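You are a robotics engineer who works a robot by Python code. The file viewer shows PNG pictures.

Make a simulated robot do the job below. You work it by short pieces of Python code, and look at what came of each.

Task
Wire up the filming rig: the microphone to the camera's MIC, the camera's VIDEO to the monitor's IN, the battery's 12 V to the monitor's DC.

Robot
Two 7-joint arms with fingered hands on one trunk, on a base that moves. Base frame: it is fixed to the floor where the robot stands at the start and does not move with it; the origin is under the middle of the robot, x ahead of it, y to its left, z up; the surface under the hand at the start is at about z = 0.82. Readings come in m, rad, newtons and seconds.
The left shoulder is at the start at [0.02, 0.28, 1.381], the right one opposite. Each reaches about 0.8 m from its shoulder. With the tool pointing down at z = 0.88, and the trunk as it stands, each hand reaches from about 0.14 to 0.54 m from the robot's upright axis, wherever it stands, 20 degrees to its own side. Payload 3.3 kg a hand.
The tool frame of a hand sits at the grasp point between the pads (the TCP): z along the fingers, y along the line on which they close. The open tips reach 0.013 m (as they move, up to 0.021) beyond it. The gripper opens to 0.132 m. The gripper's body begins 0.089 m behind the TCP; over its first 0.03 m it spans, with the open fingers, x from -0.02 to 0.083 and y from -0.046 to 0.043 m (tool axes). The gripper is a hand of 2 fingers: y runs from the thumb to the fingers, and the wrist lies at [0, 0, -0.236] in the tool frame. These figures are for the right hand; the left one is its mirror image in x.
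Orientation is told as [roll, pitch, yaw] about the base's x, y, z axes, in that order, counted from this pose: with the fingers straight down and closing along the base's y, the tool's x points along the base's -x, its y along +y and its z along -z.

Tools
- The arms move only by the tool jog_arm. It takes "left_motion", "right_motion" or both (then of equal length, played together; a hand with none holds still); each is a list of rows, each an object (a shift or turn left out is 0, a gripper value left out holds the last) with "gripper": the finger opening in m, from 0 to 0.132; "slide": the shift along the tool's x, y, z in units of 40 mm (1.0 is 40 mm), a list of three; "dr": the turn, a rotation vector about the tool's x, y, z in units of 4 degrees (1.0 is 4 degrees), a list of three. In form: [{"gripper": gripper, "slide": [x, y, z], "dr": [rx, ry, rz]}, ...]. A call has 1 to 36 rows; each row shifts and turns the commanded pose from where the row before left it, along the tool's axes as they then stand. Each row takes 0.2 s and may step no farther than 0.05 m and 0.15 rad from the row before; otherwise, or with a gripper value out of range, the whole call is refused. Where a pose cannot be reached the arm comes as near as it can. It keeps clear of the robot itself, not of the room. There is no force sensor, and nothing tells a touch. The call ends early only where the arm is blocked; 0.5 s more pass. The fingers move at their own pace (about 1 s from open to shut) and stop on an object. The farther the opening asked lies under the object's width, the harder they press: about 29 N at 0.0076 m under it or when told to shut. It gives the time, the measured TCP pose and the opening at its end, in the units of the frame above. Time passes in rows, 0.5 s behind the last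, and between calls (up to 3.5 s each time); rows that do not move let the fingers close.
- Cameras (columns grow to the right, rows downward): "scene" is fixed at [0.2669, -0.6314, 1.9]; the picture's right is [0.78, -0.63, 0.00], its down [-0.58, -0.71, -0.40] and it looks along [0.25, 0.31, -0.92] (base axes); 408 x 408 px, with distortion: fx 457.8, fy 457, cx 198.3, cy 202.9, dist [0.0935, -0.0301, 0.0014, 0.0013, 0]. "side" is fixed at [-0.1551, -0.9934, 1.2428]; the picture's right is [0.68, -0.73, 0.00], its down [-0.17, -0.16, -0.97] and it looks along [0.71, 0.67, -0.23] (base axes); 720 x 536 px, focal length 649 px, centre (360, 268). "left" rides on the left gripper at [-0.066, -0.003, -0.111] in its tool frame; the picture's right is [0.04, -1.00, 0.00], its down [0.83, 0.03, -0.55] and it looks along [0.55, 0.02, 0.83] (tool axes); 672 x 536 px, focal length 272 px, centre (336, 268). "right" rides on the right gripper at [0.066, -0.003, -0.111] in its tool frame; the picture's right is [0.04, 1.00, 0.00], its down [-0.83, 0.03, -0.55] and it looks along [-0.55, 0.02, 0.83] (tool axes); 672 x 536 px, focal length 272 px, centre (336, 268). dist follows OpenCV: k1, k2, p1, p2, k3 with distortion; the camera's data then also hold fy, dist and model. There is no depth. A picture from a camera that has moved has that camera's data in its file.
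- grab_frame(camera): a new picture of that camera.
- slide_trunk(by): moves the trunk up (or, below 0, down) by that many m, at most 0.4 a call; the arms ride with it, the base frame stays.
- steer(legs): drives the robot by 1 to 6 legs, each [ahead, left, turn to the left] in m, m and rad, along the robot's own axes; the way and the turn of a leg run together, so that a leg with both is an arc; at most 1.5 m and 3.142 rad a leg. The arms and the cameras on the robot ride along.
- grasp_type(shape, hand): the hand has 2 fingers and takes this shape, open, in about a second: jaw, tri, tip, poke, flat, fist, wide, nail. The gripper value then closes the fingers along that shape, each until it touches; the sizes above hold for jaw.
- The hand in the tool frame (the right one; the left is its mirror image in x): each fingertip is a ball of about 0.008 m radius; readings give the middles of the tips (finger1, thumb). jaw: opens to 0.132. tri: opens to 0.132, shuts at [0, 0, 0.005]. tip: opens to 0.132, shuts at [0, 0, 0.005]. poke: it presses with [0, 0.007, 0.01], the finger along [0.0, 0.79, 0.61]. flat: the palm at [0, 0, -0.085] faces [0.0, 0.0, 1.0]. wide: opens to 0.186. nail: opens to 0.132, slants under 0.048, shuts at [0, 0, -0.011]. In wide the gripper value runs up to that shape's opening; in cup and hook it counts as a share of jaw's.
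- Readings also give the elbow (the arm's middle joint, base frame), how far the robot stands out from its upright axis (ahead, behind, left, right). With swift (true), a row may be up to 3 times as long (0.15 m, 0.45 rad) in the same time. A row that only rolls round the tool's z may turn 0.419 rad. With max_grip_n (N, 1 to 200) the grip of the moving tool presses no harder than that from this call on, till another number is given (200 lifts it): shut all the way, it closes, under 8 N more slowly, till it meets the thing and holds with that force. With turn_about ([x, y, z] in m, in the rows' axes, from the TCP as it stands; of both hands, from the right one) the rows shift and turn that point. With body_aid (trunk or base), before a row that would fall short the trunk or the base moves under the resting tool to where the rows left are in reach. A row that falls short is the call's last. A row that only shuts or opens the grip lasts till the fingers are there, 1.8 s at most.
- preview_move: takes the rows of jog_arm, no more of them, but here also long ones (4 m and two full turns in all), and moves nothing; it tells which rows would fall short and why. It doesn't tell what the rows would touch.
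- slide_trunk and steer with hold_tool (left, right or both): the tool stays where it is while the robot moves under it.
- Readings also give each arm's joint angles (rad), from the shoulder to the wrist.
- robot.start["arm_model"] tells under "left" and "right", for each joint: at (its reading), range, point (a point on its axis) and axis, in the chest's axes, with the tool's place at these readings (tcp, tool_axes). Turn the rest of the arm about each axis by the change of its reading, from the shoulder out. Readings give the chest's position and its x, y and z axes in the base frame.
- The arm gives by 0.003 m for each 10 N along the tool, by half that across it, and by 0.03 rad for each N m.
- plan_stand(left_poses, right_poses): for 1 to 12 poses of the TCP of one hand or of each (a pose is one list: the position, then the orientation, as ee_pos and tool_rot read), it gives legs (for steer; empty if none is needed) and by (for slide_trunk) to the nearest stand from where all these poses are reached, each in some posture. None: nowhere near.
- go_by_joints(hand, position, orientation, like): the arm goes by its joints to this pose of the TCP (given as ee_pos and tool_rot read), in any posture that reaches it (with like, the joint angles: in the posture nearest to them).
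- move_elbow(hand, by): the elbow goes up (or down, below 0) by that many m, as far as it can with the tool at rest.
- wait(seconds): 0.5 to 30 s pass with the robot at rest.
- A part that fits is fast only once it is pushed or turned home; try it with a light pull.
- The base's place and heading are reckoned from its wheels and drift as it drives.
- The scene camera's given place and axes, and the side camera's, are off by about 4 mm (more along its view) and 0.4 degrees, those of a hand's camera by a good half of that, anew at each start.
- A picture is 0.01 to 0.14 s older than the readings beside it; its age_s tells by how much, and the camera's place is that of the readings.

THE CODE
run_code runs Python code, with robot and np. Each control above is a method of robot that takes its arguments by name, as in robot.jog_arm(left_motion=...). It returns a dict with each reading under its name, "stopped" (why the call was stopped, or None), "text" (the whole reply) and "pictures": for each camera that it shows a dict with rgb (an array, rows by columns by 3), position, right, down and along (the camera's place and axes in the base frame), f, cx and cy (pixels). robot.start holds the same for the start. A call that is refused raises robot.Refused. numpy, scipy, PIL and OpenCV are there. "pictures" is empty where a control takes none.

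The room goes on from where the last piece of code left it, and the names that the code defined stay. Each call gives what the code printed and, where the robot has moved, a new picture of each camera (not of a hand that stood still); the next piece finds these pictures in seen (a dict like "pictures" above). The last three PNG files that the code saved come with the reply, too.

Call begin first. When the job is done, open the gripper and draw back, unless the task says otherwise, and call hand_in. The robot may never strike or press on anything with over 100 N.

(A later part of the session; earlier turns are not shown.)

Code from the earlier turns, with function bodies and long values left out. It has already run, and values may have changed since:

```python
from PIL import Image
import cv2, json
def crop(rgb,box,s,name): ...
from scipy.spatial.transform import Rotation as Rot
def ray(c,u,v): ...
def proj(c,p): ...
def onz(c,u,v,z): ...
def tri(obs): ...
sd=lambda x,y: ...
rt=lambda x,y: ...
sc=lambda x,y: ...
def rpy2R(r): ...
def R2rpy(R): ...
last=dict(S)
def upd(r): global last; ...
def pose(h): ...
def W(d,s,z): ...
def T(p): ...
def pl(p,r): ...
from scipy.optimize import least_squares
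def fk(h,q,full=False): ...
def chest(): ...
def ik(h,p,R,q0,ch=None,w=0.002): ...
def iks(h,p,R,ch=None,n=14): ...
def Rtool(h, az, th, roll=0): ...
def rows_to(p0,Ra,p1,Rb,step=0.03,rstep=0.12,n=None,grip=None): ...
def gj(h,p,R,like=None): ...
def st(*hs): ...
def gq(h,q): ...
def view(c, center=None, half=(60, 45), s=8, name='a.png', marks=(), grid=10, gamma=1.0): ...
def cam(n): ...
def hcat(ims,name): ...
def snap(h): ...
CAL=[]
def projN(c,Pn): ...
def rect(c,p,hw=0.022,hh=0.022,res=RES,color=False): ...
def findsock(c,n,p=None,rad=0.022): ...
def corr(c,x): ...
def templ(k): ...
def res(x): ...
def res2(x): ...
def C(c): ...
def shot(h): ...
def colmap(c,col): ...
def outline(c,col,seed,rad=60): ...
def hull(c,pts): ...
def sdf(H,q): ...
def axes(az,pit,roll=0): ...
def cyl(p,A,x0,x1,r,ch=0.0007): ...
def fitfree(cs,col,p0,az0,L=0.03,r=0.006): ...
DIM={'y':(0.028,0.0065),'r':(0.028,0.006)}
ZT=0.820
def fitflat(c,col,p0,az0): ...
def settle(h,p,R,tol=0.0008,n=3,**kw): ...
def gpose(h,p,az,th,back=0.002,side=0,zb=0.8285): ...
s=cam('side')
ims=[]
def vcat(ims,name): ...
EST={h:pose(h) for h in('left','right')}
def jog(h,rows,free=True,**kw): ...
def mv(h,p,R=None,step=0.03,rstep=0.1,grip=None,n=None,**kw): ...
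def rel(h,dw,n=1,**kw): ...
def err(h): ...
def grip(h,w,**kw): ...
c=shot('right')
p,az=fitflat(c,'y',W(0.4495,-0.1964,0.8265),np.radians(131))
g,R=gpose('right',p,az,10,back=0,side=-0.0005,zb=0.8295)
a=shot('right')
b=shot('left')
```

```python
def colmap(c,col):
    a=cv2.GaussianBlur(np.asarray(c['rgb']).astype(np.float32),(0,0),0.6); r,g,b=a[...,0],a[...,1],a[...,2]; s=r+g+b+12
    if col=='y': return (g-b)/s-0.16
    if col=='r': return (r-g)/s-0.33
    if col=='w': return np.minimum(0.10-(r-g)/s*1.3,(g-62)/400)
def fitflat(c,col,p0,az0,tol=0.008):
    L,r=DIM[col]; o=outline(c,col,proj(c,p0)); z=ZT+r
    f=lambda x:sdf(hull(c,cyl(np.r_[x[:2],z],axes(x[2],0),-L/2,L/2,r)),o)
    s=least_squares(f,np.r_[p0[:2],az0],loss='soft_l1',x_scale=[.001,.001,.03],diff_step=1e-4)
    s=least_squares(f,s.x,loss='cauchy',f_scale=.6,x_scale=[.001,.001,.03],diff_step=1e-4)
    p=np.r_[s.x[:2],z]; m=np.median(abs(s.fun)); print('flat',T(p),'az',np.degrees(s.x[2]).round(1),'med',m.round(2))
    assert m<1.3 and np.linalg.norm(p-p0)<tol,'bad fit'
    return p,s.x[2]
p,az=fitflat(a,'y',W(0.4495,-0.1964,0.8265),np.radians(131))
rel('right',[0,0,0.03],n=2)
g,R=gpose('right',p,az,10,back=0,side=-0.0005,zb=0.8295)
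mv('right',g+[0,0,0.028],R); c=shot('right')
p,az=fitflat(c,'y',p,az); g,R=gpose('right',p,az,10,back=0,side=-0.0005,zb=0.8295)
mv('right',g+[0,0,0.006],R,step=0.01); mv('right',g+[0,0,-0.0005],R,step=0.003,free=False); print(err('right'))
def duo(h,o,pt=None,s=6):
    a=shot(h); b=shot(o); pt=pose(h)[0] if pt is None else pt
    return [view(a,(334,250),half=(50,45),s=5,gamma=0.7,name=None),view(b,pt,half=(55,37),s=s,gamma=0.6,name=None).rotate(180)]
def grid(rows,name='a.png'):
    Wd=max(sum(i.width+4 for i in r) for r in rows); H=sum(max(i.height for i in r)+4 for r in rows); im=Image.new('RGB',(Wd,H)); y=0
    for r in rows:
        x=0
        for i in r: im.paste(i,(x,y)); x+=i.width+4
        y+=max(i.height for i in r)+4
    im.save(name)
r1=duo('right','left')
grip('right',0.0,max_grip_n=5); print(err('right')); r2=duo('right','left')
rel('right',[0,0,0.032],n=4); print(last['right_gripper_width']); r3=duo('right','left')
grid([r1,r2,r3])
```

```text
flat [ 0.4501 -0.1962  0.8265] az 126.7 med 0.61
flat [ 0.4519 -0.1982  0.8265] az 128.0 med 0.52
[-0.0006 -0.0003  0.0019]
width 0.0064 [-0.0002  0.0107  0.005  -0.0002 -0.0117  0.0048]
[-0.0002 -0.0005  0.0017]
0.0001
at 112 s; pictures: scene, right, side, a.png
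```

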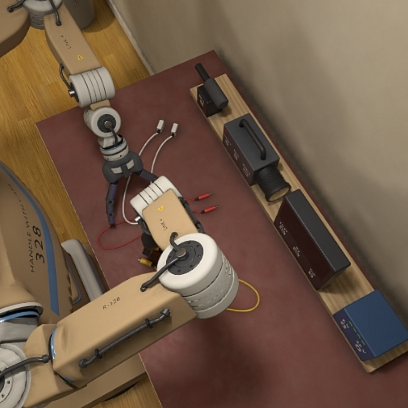

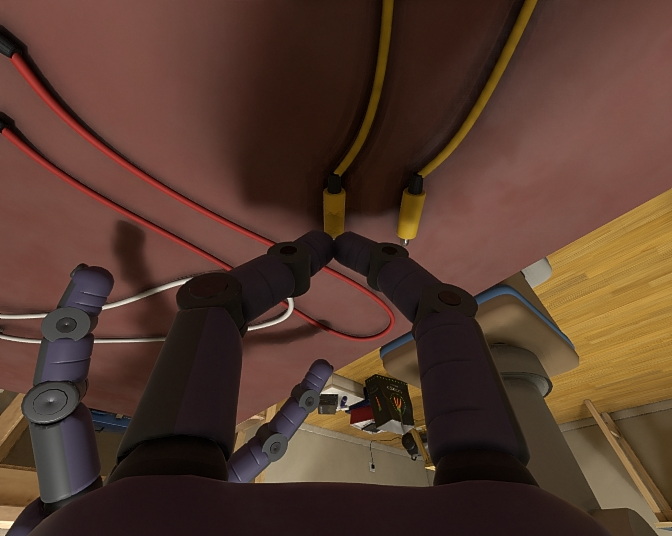

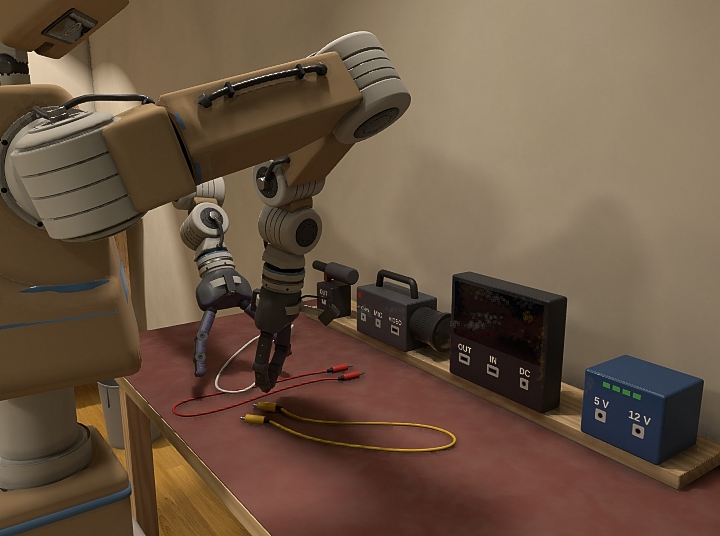

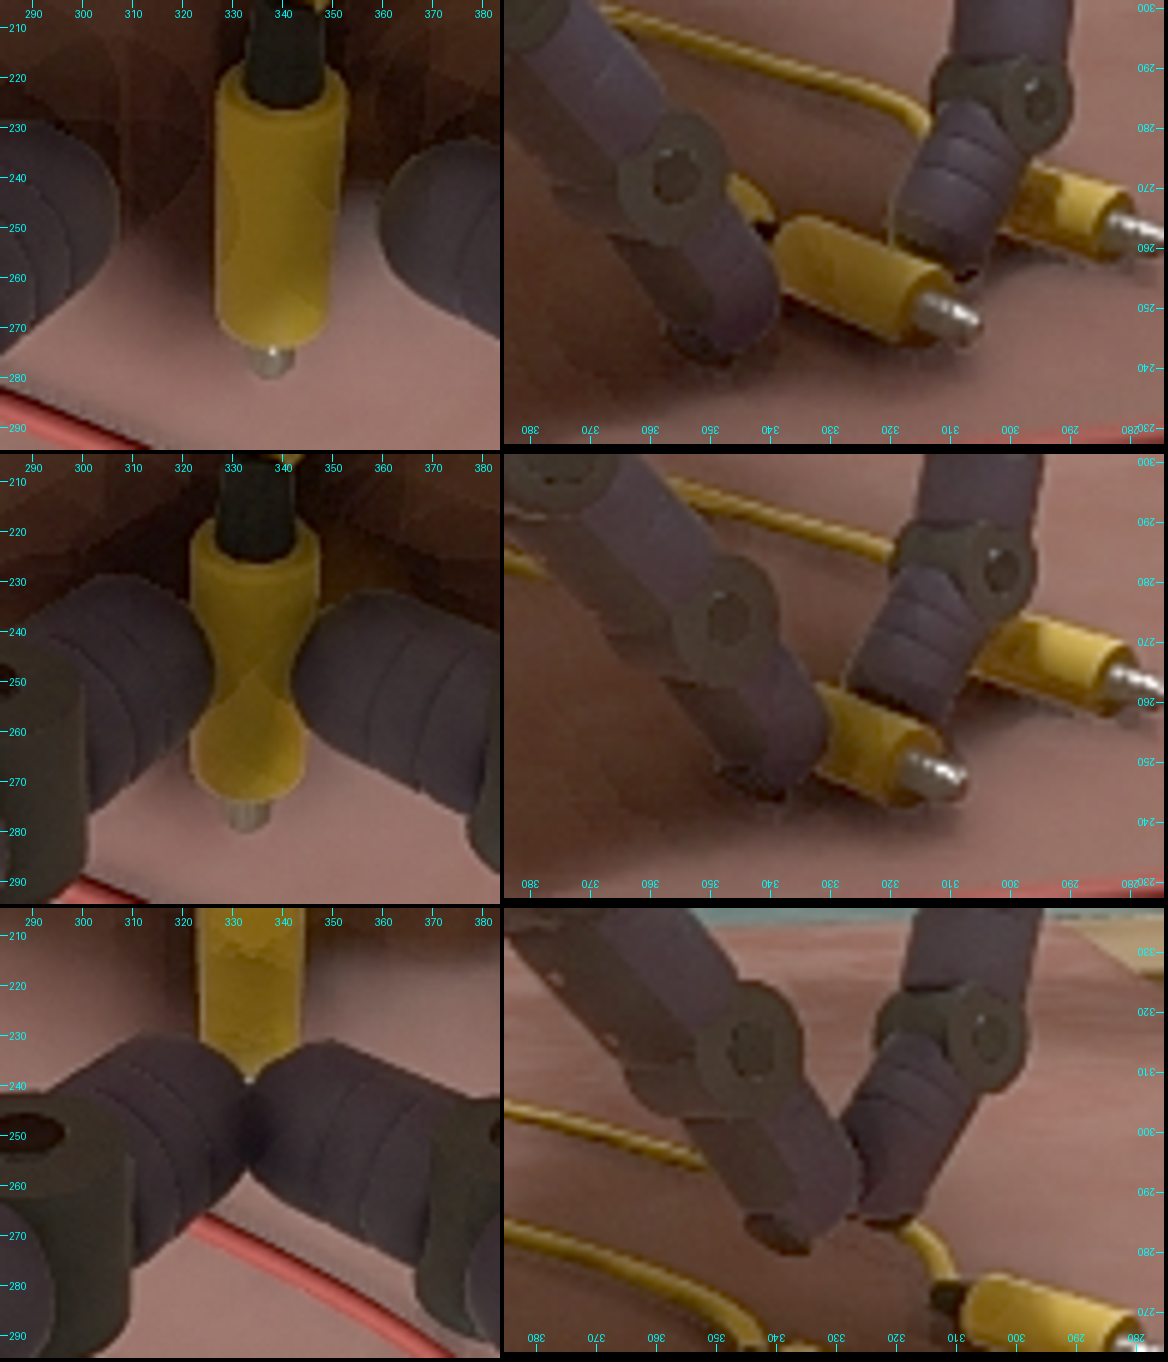

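```python
DIM={'y':(0.028,0.006),'r':(0.028,0.006)}
mv('left',W(0.50,0.02,0.92),Rtool('left',-90,35))
grip('right',0.024); c=shot('right')
p,az=fitflat(c,'y',p,az); g,R=gpose('right',p,az,10,back=0,zb=0.8295)
mv('right',g+[0,0,0.006],R,step=0.01); mv('right',g+[0,0,0.0005],R,step=0.003,free=False); print(err('right'))
grip('right',0.006,max_grip_n=5)
g,R=gpose('right',W(0.52,-0.215,0),np.radians(90),10,back=0,zb=0.830)
mv('right',g,R,step=0.01,rstep=0.07,free=False); print(err('right'),last['right_gripper_width'])
grip('right',0.026); rel('right',[0,0,0.04],n=3)
r=upd(robot.grasp_type(shape='nail',hand='right')); grip('right',0.023)
c=shot('right'); p,az=fitflat(c,'y',W(0.52,-0.215,0.826),np.radians(90),tol=0.02)
```

```text
width 0.0245 [ 0.001   0.0193  0.0053 -0.0003 -0.0208  0.0035]
flat [ 0.4522 -0.1965  0.826 ] az 130.9 med 0.52
[0.0016 0.0009 0.0002]
width 0.0093 [-0.0001  0.0117  0.0049 -0.0002 -0.0113  0.0042]
[-0.0002  0.0006  0.0008] 0.0092
width 0.0266 [ 0.0005  0.0211  0.0049  0.0003 -0.0212  0.0047]
width 0.023 [ 0.0005  0.019  -0.0106  0.0006 -0.0198 -0.0124]
flat [ 0.5209 -0.214   0.826 ] az 87.9 med 0.6
at 126 s; pictures: scene, right, left, side
```

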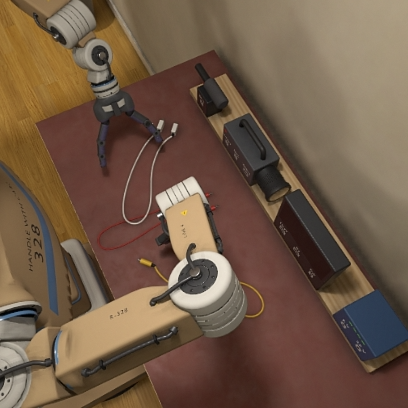

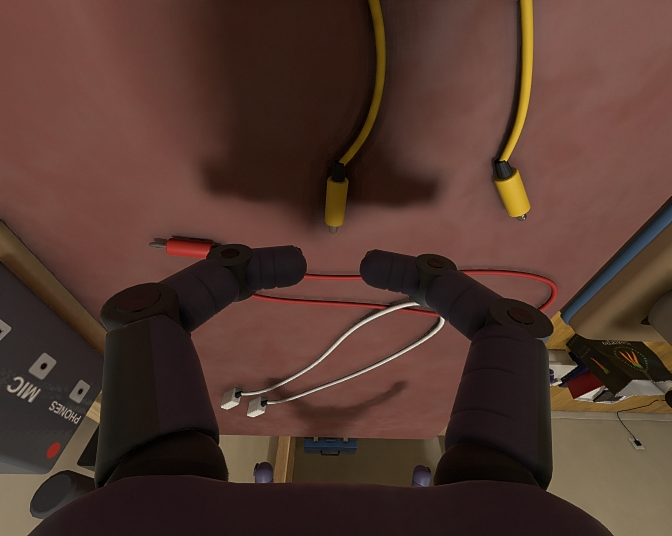

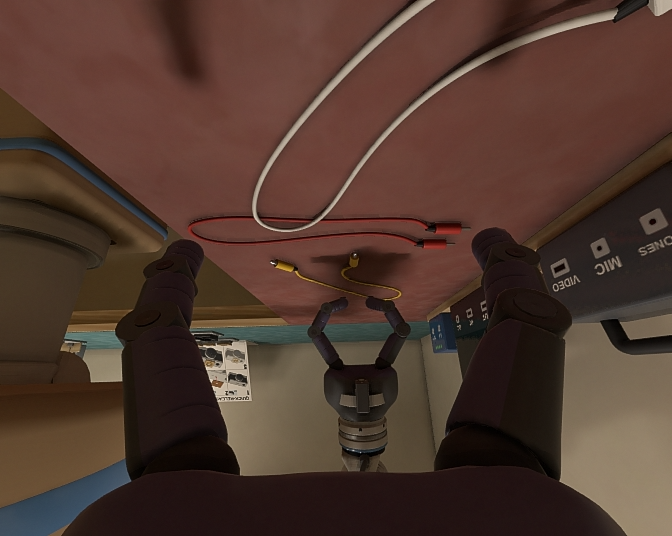

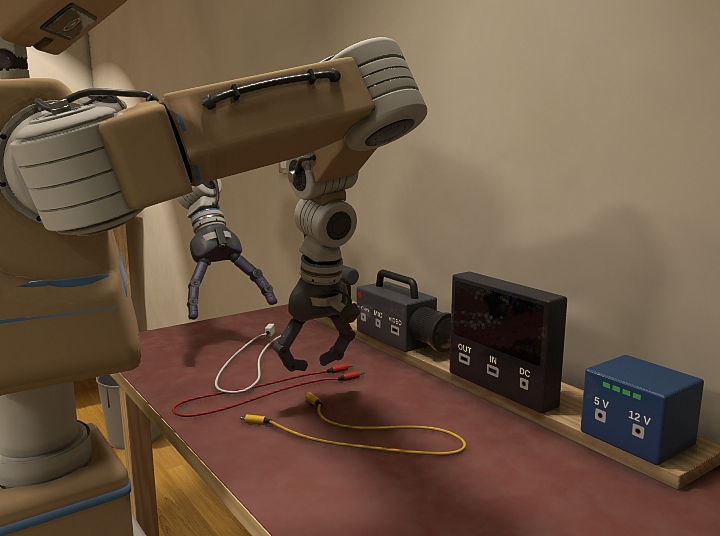

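```python
def npose(h,p,az,th,back=0.0,side=0,zb=0.829):
    A=axes(az,0); R=Rtool(h,np.degrees(az),th); b=p-back*A[:,0]+side*A[:,1]; b[2]=zb
    return b+0.0113*R[:,2],R
g,R=npose('right',p,az,10,back=0.001)
mv('left',W(0.52,-0.13,0.86),Rtool('left',-90,40))
mv('right',g+[0,0,0.006],R,step=0.01); mv('right',g+[0,0,0.004],R)
for i in range(3):
    rel('right',[0,0,-0.002],free=False); print(round(EST['right'][0][2],4),err('right'),np.array(last['right_fingertips']).ravel())
def duo(h,o,pt=None,s=7):
    a=shot(h); b=shot(o); p,R=pose(h); pt=p+R@np.mean(last[h+'_fingertips'],0) if pt is None else pt
    return [view(a,(334,262),half=(50,45),s=5,gamma=0.7,name=None),view(b,pt,half=(50,32),s=s,gamma=0.6,name=None).rotate(180)]
r1=duo('right','left')
grip('right',0.0,max_grip_n=5); print(err('right')); r2=duo('right','left')
rel('right',[0,0,0.032],n=4); print(last['right_gripper_width']); r3=duo('right','left')
grid([r1,r2,r3])
```

```text
0.8195 [ 0.0016 -0.0009 -0.    ] [-0.0001  0.0197 -0.0106  0.0004 -0.0202 -0.011 ]
0.8175 [ 0.0001 -0.0005 -0.    ] [-0.0001  0.0197 -0.0106  0.0004 -0.0202 -0.011 ]
0.8155 [ 0.0009 -0.001   0.0024] [ 0.      0.0186 -0.0108 -0.0002 -0.0206 -0.0121]
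width 0.0105 [ 0.0004  0.0122 -0.0112  0.0006 -0.0136 -0.0122]
[ 0.0009 -0.0011  0.0023]
0.0089
at 135 s; pictures: scene, right, left, side, a.png
```

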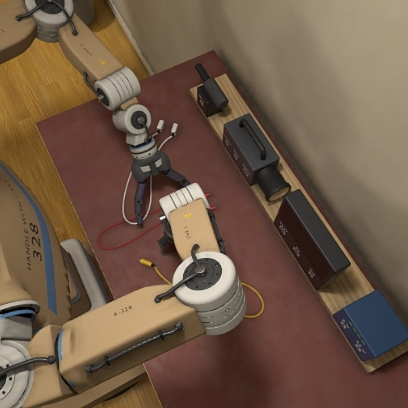

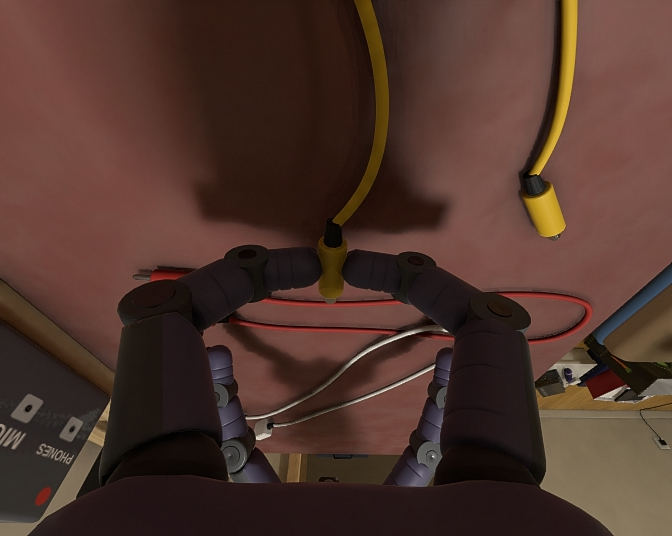

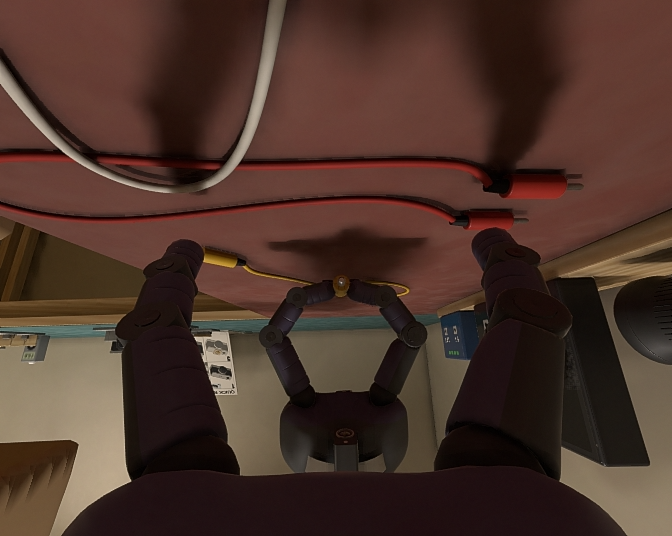

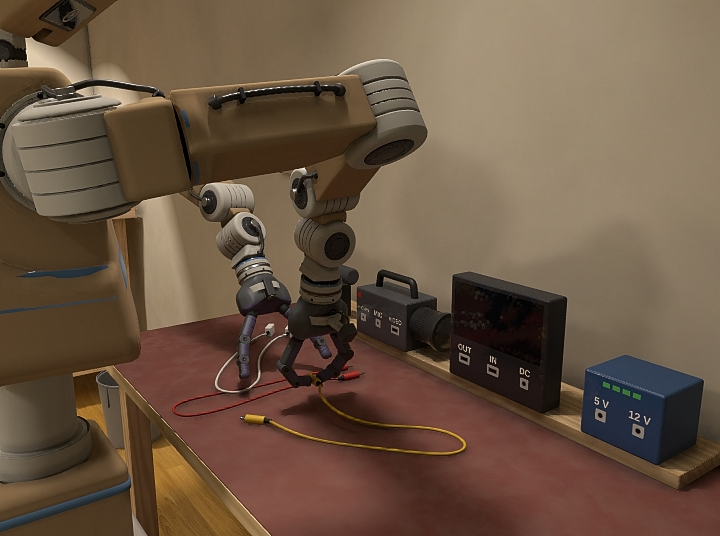

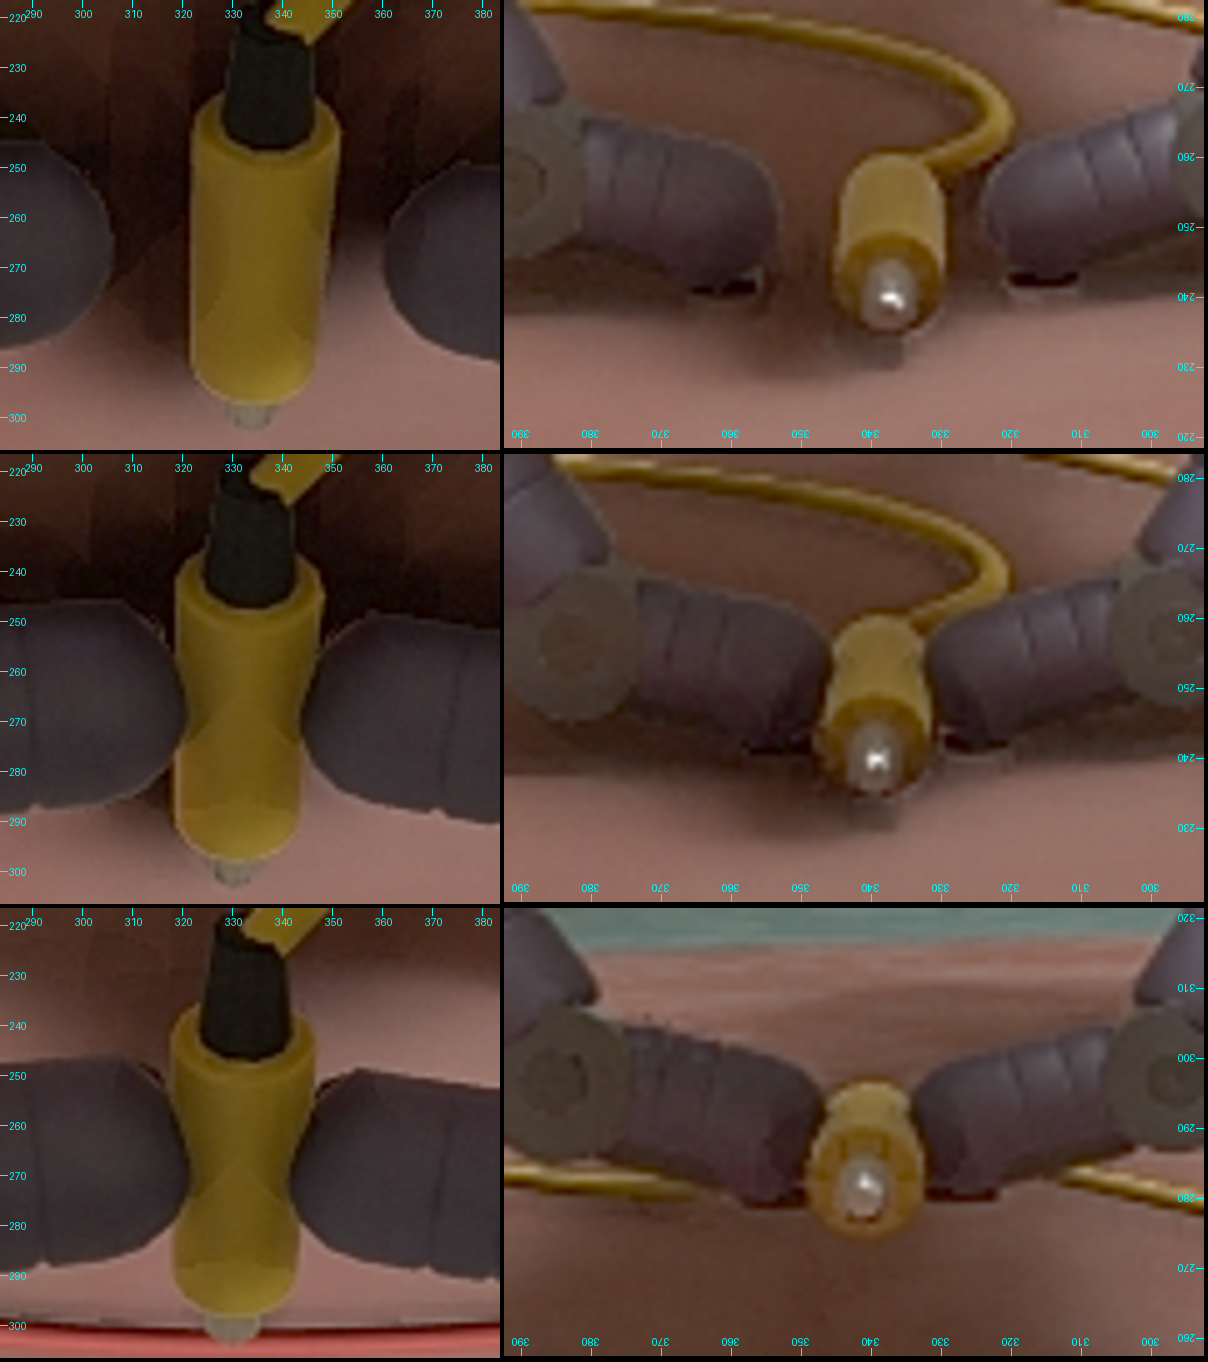

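```python
rel('right',[0,0,-0.022],n=3)
def fitplug(cs,col,p0,az0,pit0=0,verbose=True,rad=60):
    L,r=DIM[col]; ol=[outline(c,col,proj(c,p0),rad) for c in cs]
    f=lambda x:np.concatenate([sdf(hull(c,cyl(x[:3],axes(x[3],x[4]),-L/2,L/2,r)),o) for c,o in zip(cs,ol)])
    kw=dict(x_scale=[.001]*3+[.03,.03],jac='3-point')
    s=least_squares(f,np.r_[p0,az0,pit0],loss='soft_l1',**kw)
    s=least_squares(f,s.x,loss='cauchy',f_scale=.5,**kw)
    if verbose: print('plug',T(s.x[:3]),'az,pit',np.degrees(s.x[3:]).round(1),'med',np.median(abs(s.fun)).round(2))
    return s.x
rows=[]
for F in (5,10,16):
    grip('right',0.0,max_grip_n=F); upd(robot.wait(seconds=3)); print(F,last['right_gripper_width'],np.array(last['right_fingertips']).ravel()); rows.append(duo('right','left'))
    if last['right_gripper_width']<0.002: break
grid(rows)
```

```text
width 0.0089 [ 0.0001  0.0111 -0.0122  0.0006 -0.0136 -0.0122]
5 0.0089 [ 0.0001  0.0111 -0.0122  0.0006 -0.0136 -0.0122]
width 0.0069 [ 0.0004  0.01   -0.0116  0.0003 -0.0116 -0.012 ]
10 0.0065 [ 0.0004  0.01   -0.0116  0.0003 -0.0116 -0.012 ]
width 0.0056 [ 0.0004  0.01   -0.0116  0.0003 -0.0116 -0.012 ]
16 0.0048 [ 0.0004  0.01   -0.0116  0.0003 -0.0116 -0.012 ]
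at 147 s; pictures: scene, right, side, a.png
```

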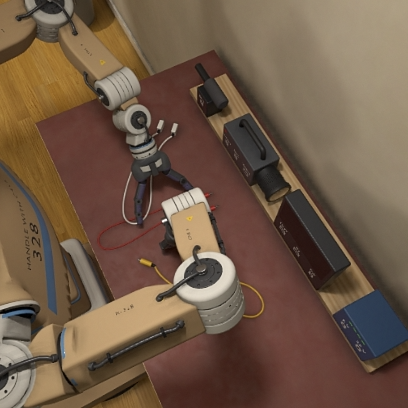

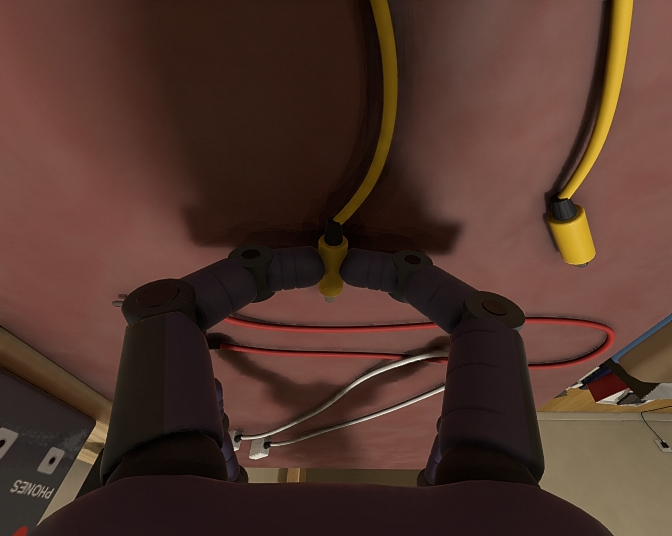

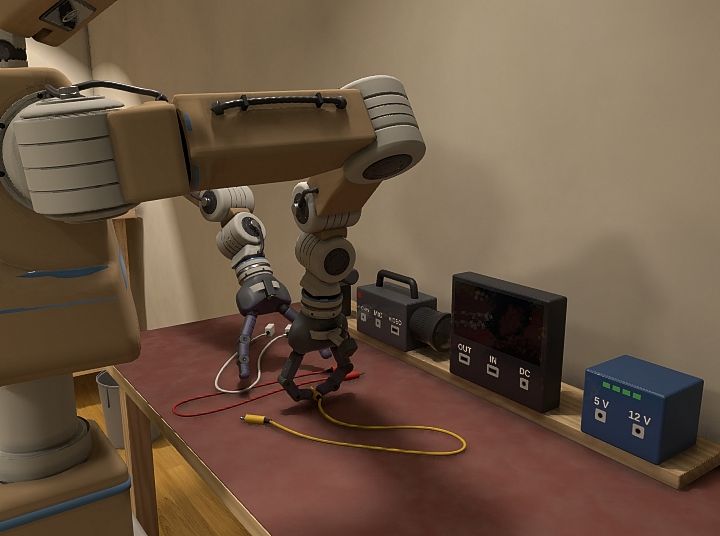

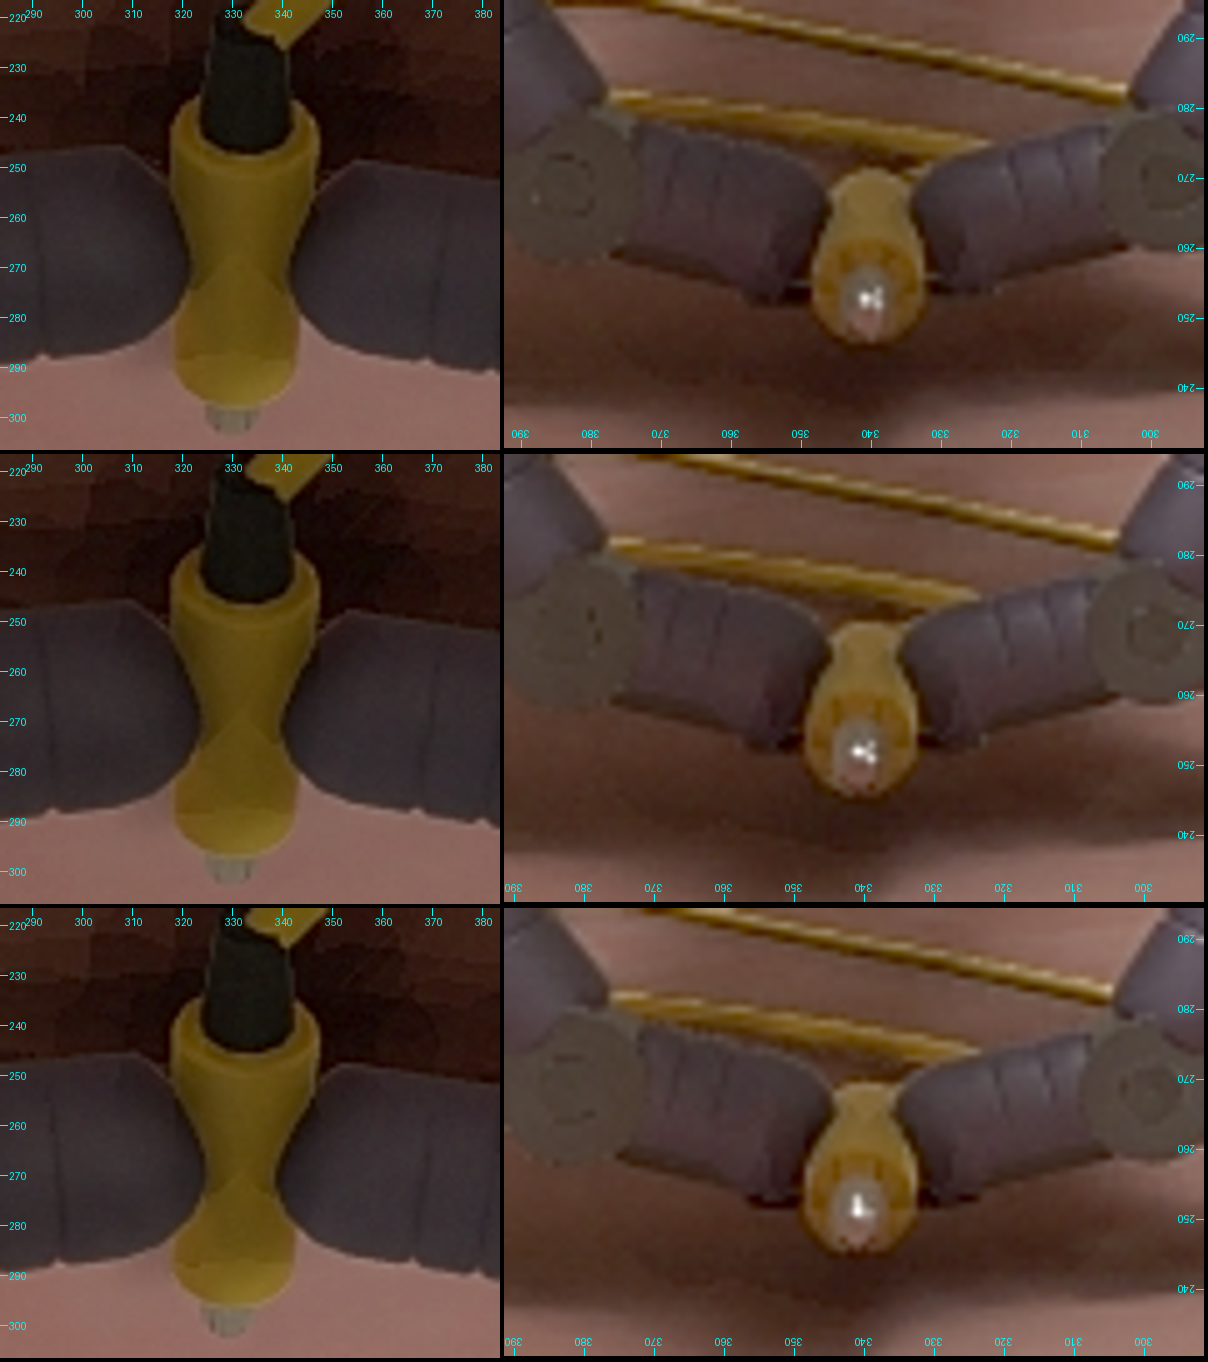

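```python
mv('left',W(0.52,0.10,0.95),Rtool('left',-40,25))
g0=g.copy()
mv('right',g0+[0,0,0.001],step=0.004,free=False); grip('right',0.022,max_grip_n=5)
mv('right',g0+[0,0,-0.0015],free=False); grip('right',0.0,max_grip_n=5)
rel('right',[0,0,0.032],n=4); print(last['right_gripper_width'])
def prev(h,wps):
    p,R=EST[h]; rows=[]
    for p1,R1 in wps: rows+=rows_to(p,R,p1,R1,step=0.05,rstep=0.15); p,R=p1,R1
    print(robot.preview_move(**{h+'_motion':rows[:36]})['text'])
wps=[(W(0.50,-0.30,0.93),Rtool('right',70,10)),(W(0.44,-0.50,0.94),Rtool('right',20,10)),(W(0.44,-0.60,0.90),Rtool('right',0,10)),(W(0.62,-0.61,0.85),Rtool('right',0,10))]
prev('right',wps)
```

```text
width 0.0216 [-0.0004  0.0186 -0.0108  0.     -0.0196 -0.0111]
width 0.0088 [-0.0004  0.0124 -0.0115 -0.0012 -0.0131 -0.0114]
0.0085
every row is in reach
right fingertips at the last pose, as now bent (base frame): [[0.482, -0.713, 0.86], [0.477, -0.736, 0.861]]
at 155 s; pictures: scene, right, left, side
```

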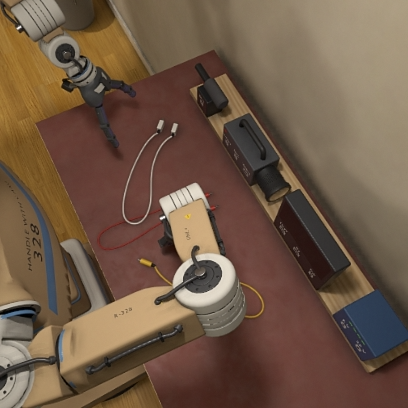

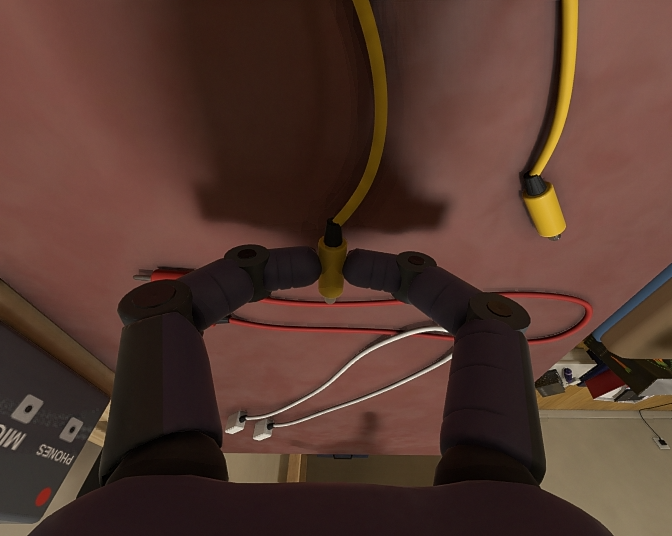

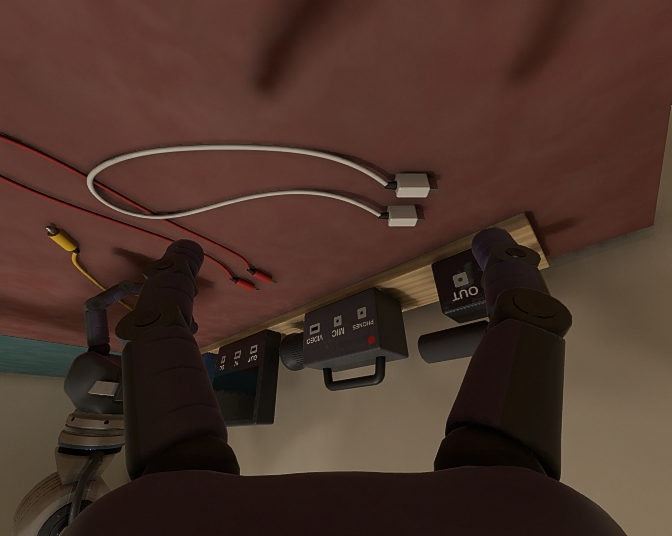

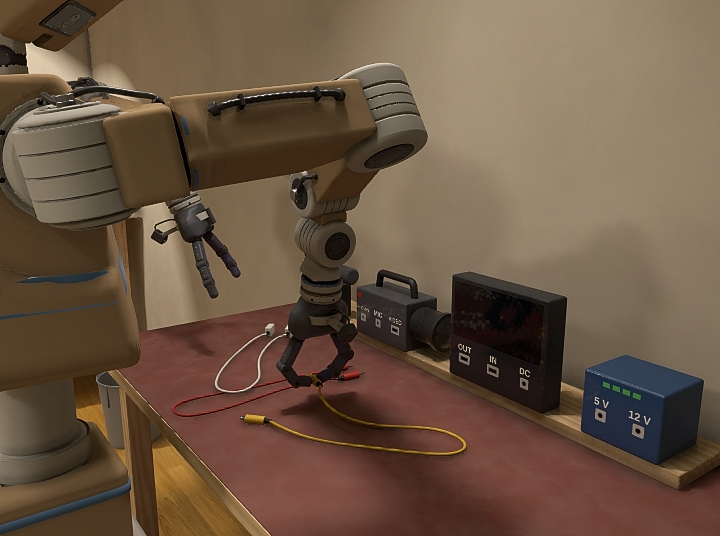

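```python
def path(h,wps,step=0.02,rstep=0.08,check=True):
    for p1,R1 in wps:
        r=mv(h,p1,R1,step=step,rstep=rstep)
        w=last[h+'_gripper_width']; print(T(pose(h)[0]),w)
        if r.get('stopped') or (check and w<0.003): return False
    return True
path('right',wps); st('right')
```

```text
[ 0.4989 -0.3001  0.9304] 0.0084
[ 0.4404 -0.5034  0.9386] 0.0084
[ 0.4383 -0.5996  0.8984] 0.0084
[ 0.6206 -0.6086  0.8508] 0.0076
right T [ 0.6206 -0.6086  0.8508] rpy [ 0.004 -0.177 -0.204] w 0.0076 q [ 1.737  0.935 -2.087  1.276 -1.037  0.131  0.387] el [ 0.3706 -0.63    1.2182]
at 165 s; pictures: scene, right, side
```

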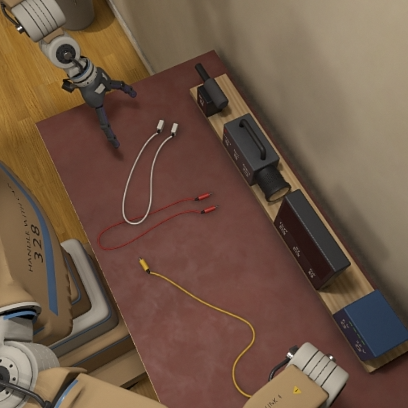

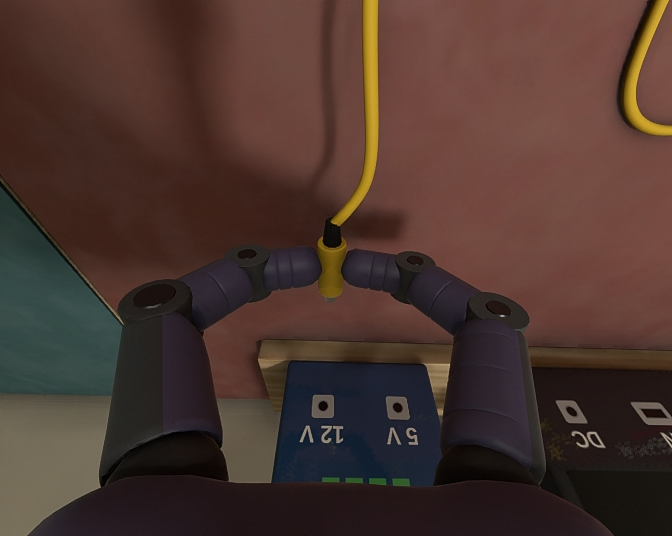

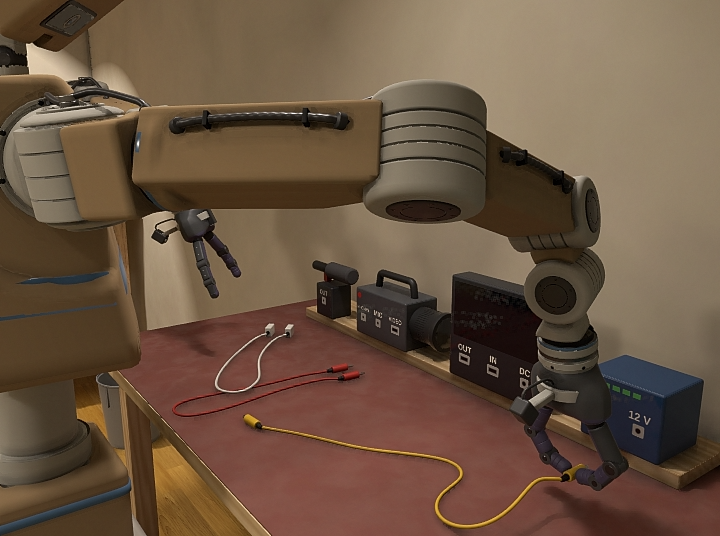

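```python
def place(h,w=0.024,z=0.8195,up=0.05):
    p,R=EST[h]; mv(h,np.r_[p[:2],z+0.008],step=0.01); mv(h,np.r_[p[:2],z],step=0.004,free=False); grip(h,w); mv(h,np.r_[p[:2],z+up],step=0.012)
place('right'); c=shot('right'); pY1=fitflat(c,'y',W(0.618,-0.61,0.826),0,tol=0.02)
mv('right',W(0.46,-0.35,0.90),Rtool('right',60,10)); mv('right',W(0.425,-0.235,0.86),Rtool('right',115,10))
c=shot('right'); p,az=fitflat(c,'y',W(0.42,-0.227,0.826),np.radians(115),tol=0.02)
```

```text
width 0.0227 [ 0.0005  0.0203 -0.0113  0.     -0.0199 -0.0107]
flat [ 0.6177 -0.6142  0.826 ] az 18.9 med 0.52
flat [ 0.4132 -0.2271  0.826 ] az 96.7 med 0.31
at 176 s; pictures: scene, right, side
```

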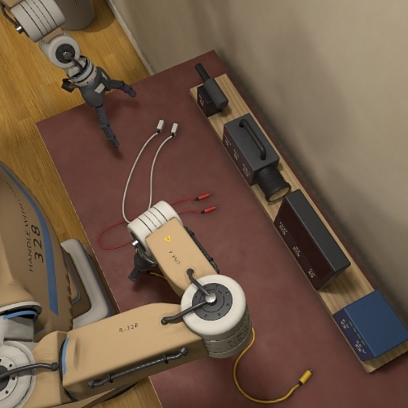

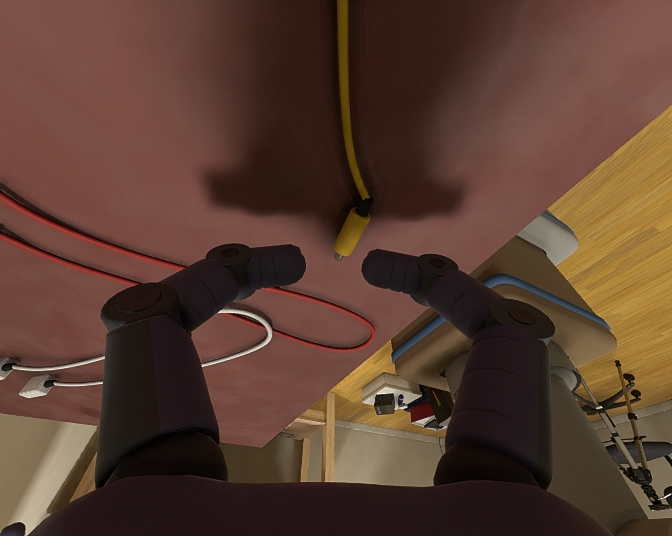

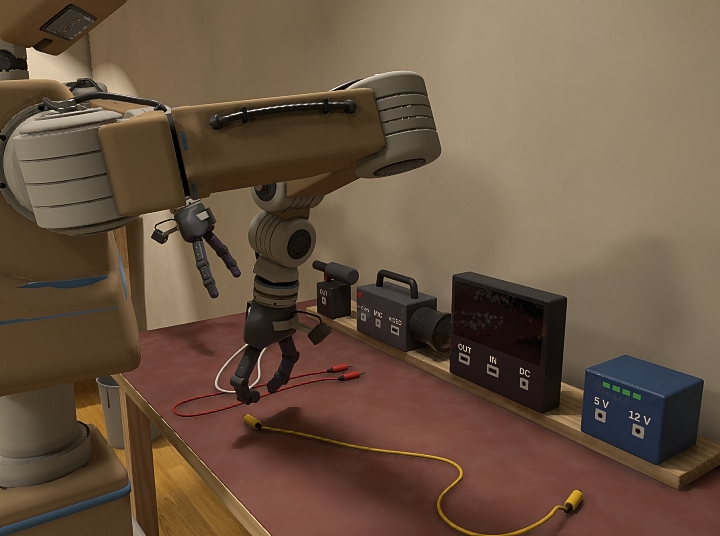

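```python
def pick(h,col,p,az,th=10,back=0.001,w=0.023,F=5,lift=0.032,fit=None,press=0.002):
    fit=fit or (lambda c,p,az:fitflat(c,col,p,az))
    g,R=npose(h,p,az,th,back=back)
    mv(h,g+[0,0,0.03],R,grip=w); c=shot(h); p,az=fit(c,p,az)
    g,R=npose(h,p,az,th,back=back)
    mv(h,g+[0,0,0.006],R,step=0.01); mv(h,g+[0,0,0.004],R)
    mv(h,g+[0,0,-press],R,step=0.003,free=False); print('err',err(h))
    grip(h,0.0,max_grip_n=F); a=shot(h)
    rel(h,[0,0,lift],n=int(np.ceil(lift/0.008))); print('lifted',last[h+'_gripper_width']); b=shot(h)
    grid([[view(k,(334,262),half=(50,45),s=5,gamma=0.7,name=None) for k in (a,b)]])
    return p,az
pick('right','y',p,az)
wps=[(W(0.41,-0.30,0.91),Rtool('right',70,10)),(W(0.43,-0.45,0.93),Rtool('right',20,10)),(W(0.50,-0.48,0.90),Rtool('right',0,10)),(W(0.62,-0.49,0.85),Rtool('right',0,10))]
if last['right_gripper_width']>0.004 and path('right',wps):
    place('right'); c=shot('right'); pY2=fitflat(c,'y',W(0.618,-0.49,0.826),0,tol=0.02)
    mv('right',W(0.58,-0.45,0.95),Rtool('right',0,10))
```

```text
flat [ 0.4113 -0.2299  0.826 ] az 94.3 med 0.53
err [0.0003 0.0006 0.0021]
width 0.009 [ 0.0004  0.0117 -0.0105 -0.0004 -0.0131 -0.0112]
lifted 0.0072
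[ 0.4109 -0.3009  0.9097] 0.0072
  big error [-0.0167  0.1231 -0.0162] [0.0065 0.0112 0.7177]
[ 0.4133 -0.3269  0.9138] 0.0071
[ 0.4989 -0.4803  0.9005] 0.0069
[ 0.6195 -0.4903  0.8493] 0.0066
width 0.0238 [ 0.0001  0.0203 -0.0109  0.     -0.0219 -0.0105]
flat [ 0.6163 -0.4926  0.826 ] az 2.2 med 0.51
at 196 s; pictures: scene, right, side, a.png
```

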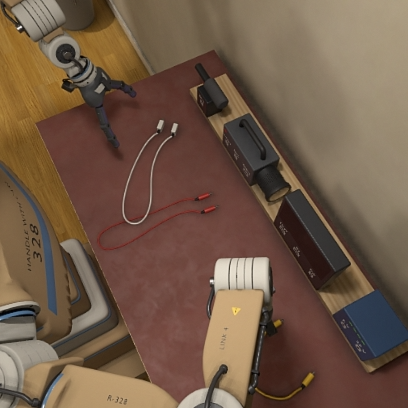

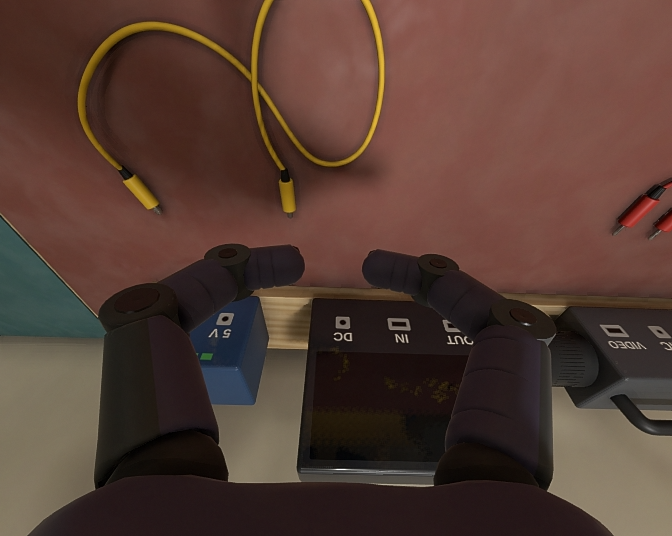

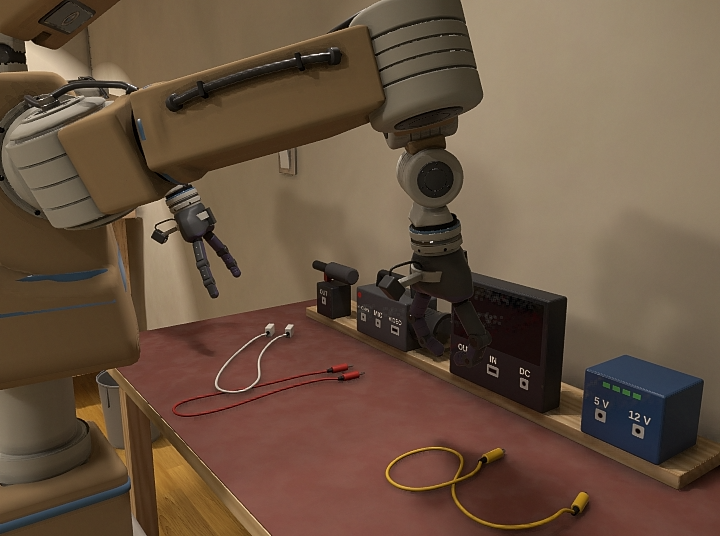

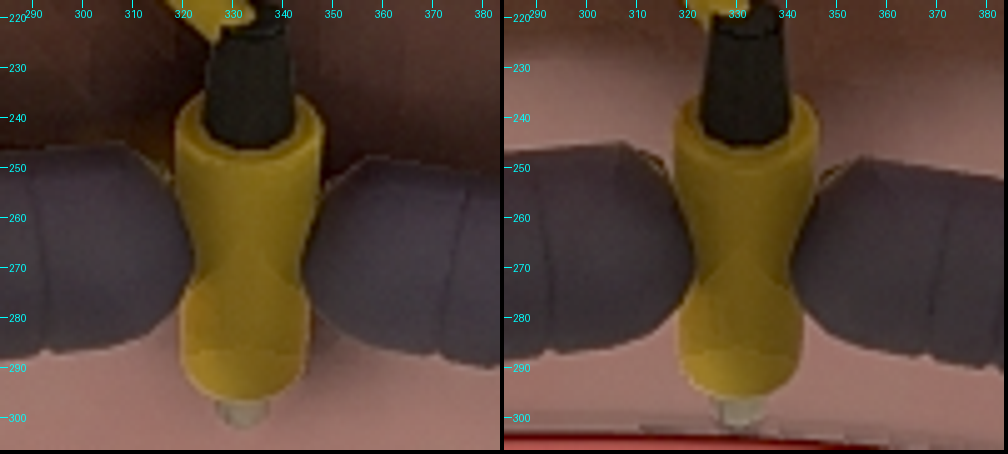

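```python
def box(p,A,x0,x1,wy,wz,ch=0.0008):
    o=[]
    for sx in (0,1):
        for sy in(-1,1):
            for sz in(-1,1):
                xx=(x0,x1)[sx]; ex=(1,-1)[sx]
                o+= [[xx,sy*(wy/2-ch),sz*(wz/2-ch)],[xx+ex*ch,sy*wy/2,sz*(wz/2-ch)],[xx+ex*ch,sy*(wy/2-ch),sz*wz/2]]
    return p+np.array(o)@A.T
def colmap(c,col):
    a=cv2.GaussianBlur(np.asarray(c['rgb']).astype(np.float32),(0,0),0.6); r,g,b=a[...,0],a[...,1],a[...,2]; s=r+g+b+12
    if col=='y': return (g-b)/s-0.16
    if col=='r': return (r-g)/s-0.33
    if col=='w': return np.minimum((g/(r+4)-0.73),(g-50)/150)
cs=[C(CAL[i]) for i in (4,5,6,7)]
FW=[]
for p0,az0 in [(W(0.617,0.109,0.831),0.6),(W(0.646,0.081,0.831),0.7)]:
    ol=[outline(c,'w',proj(c,p0)) for c in cs]
    f=lambda x:np.concatenate([sdf(hull(c,box(x[:3],axes(x[3],0,x[7]),-x[4]/2,x[4]/2,x[5],x[6])),o) for c,o in zip(cs,ol)])
    kw=dict(x_scale=[.001]*3+[.03,.001,.001,.001,.03],jac='3-point')
    s=least_squares(f,np.r_[p0,az0,0.028,0.012,0.021,0],loss='soft_l1',**kw); s=least_squares(f,s.x,loss='cauchy',f_scale=.5,**kw)
    x=s.x; FW.append(x); print(T(x[:3]),np.degrees(x[[3,7]]),x[4:7],np.median(abs(s.fun)))
from PIL import ImageDraw
def overlay(c,center,half,s,polys,marks=(),gamma=0.7,rot=False):
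    im=view(c,center,half,s,name=None,marks=marks,gamma=gamma); d=ImageDraw.Draw(im)
    if len(center)==3: center=proj(c,center)
    u0=int(round(center[0]))-half[0]; v0=int(round(center[1]))-half[1]
    for pts in polys:
        H=hull(c,pts); H=np.r_[H,H[:1]]; d.line([tuple((h-[u0,v0]+0.5)*s) for h in H],fill=(0,255,0))
    return im.rotate(180) if rot else im
pol=[box(x[:3],axes(x[3],0,x[7]),-x[4]/2,x[4]/2,x[5],x[6]) for x in FW]
pol+=[box(x[:3],axes(x[3],0,x[7]),x[4]/2,x[4]/2+0.009,0.0045,0.014) for x in FW]
grid([[overlay(c,(FW[0][:3]+FW[1][:3])/2,(65,65),5,pol) for c in cs[1:3]]])
```

```text
[0.6139 0.1082 0.8294] [46.8755 -0.1495] [0.0309 0.0117 0.0195] 0.4898060034706152
[0.6438 0.0804 0.8291] [46.4336  0.0407] [0.0313 0.0109 0.0203] 0.5865167788128063
at 196 s; pictures: a.png
```

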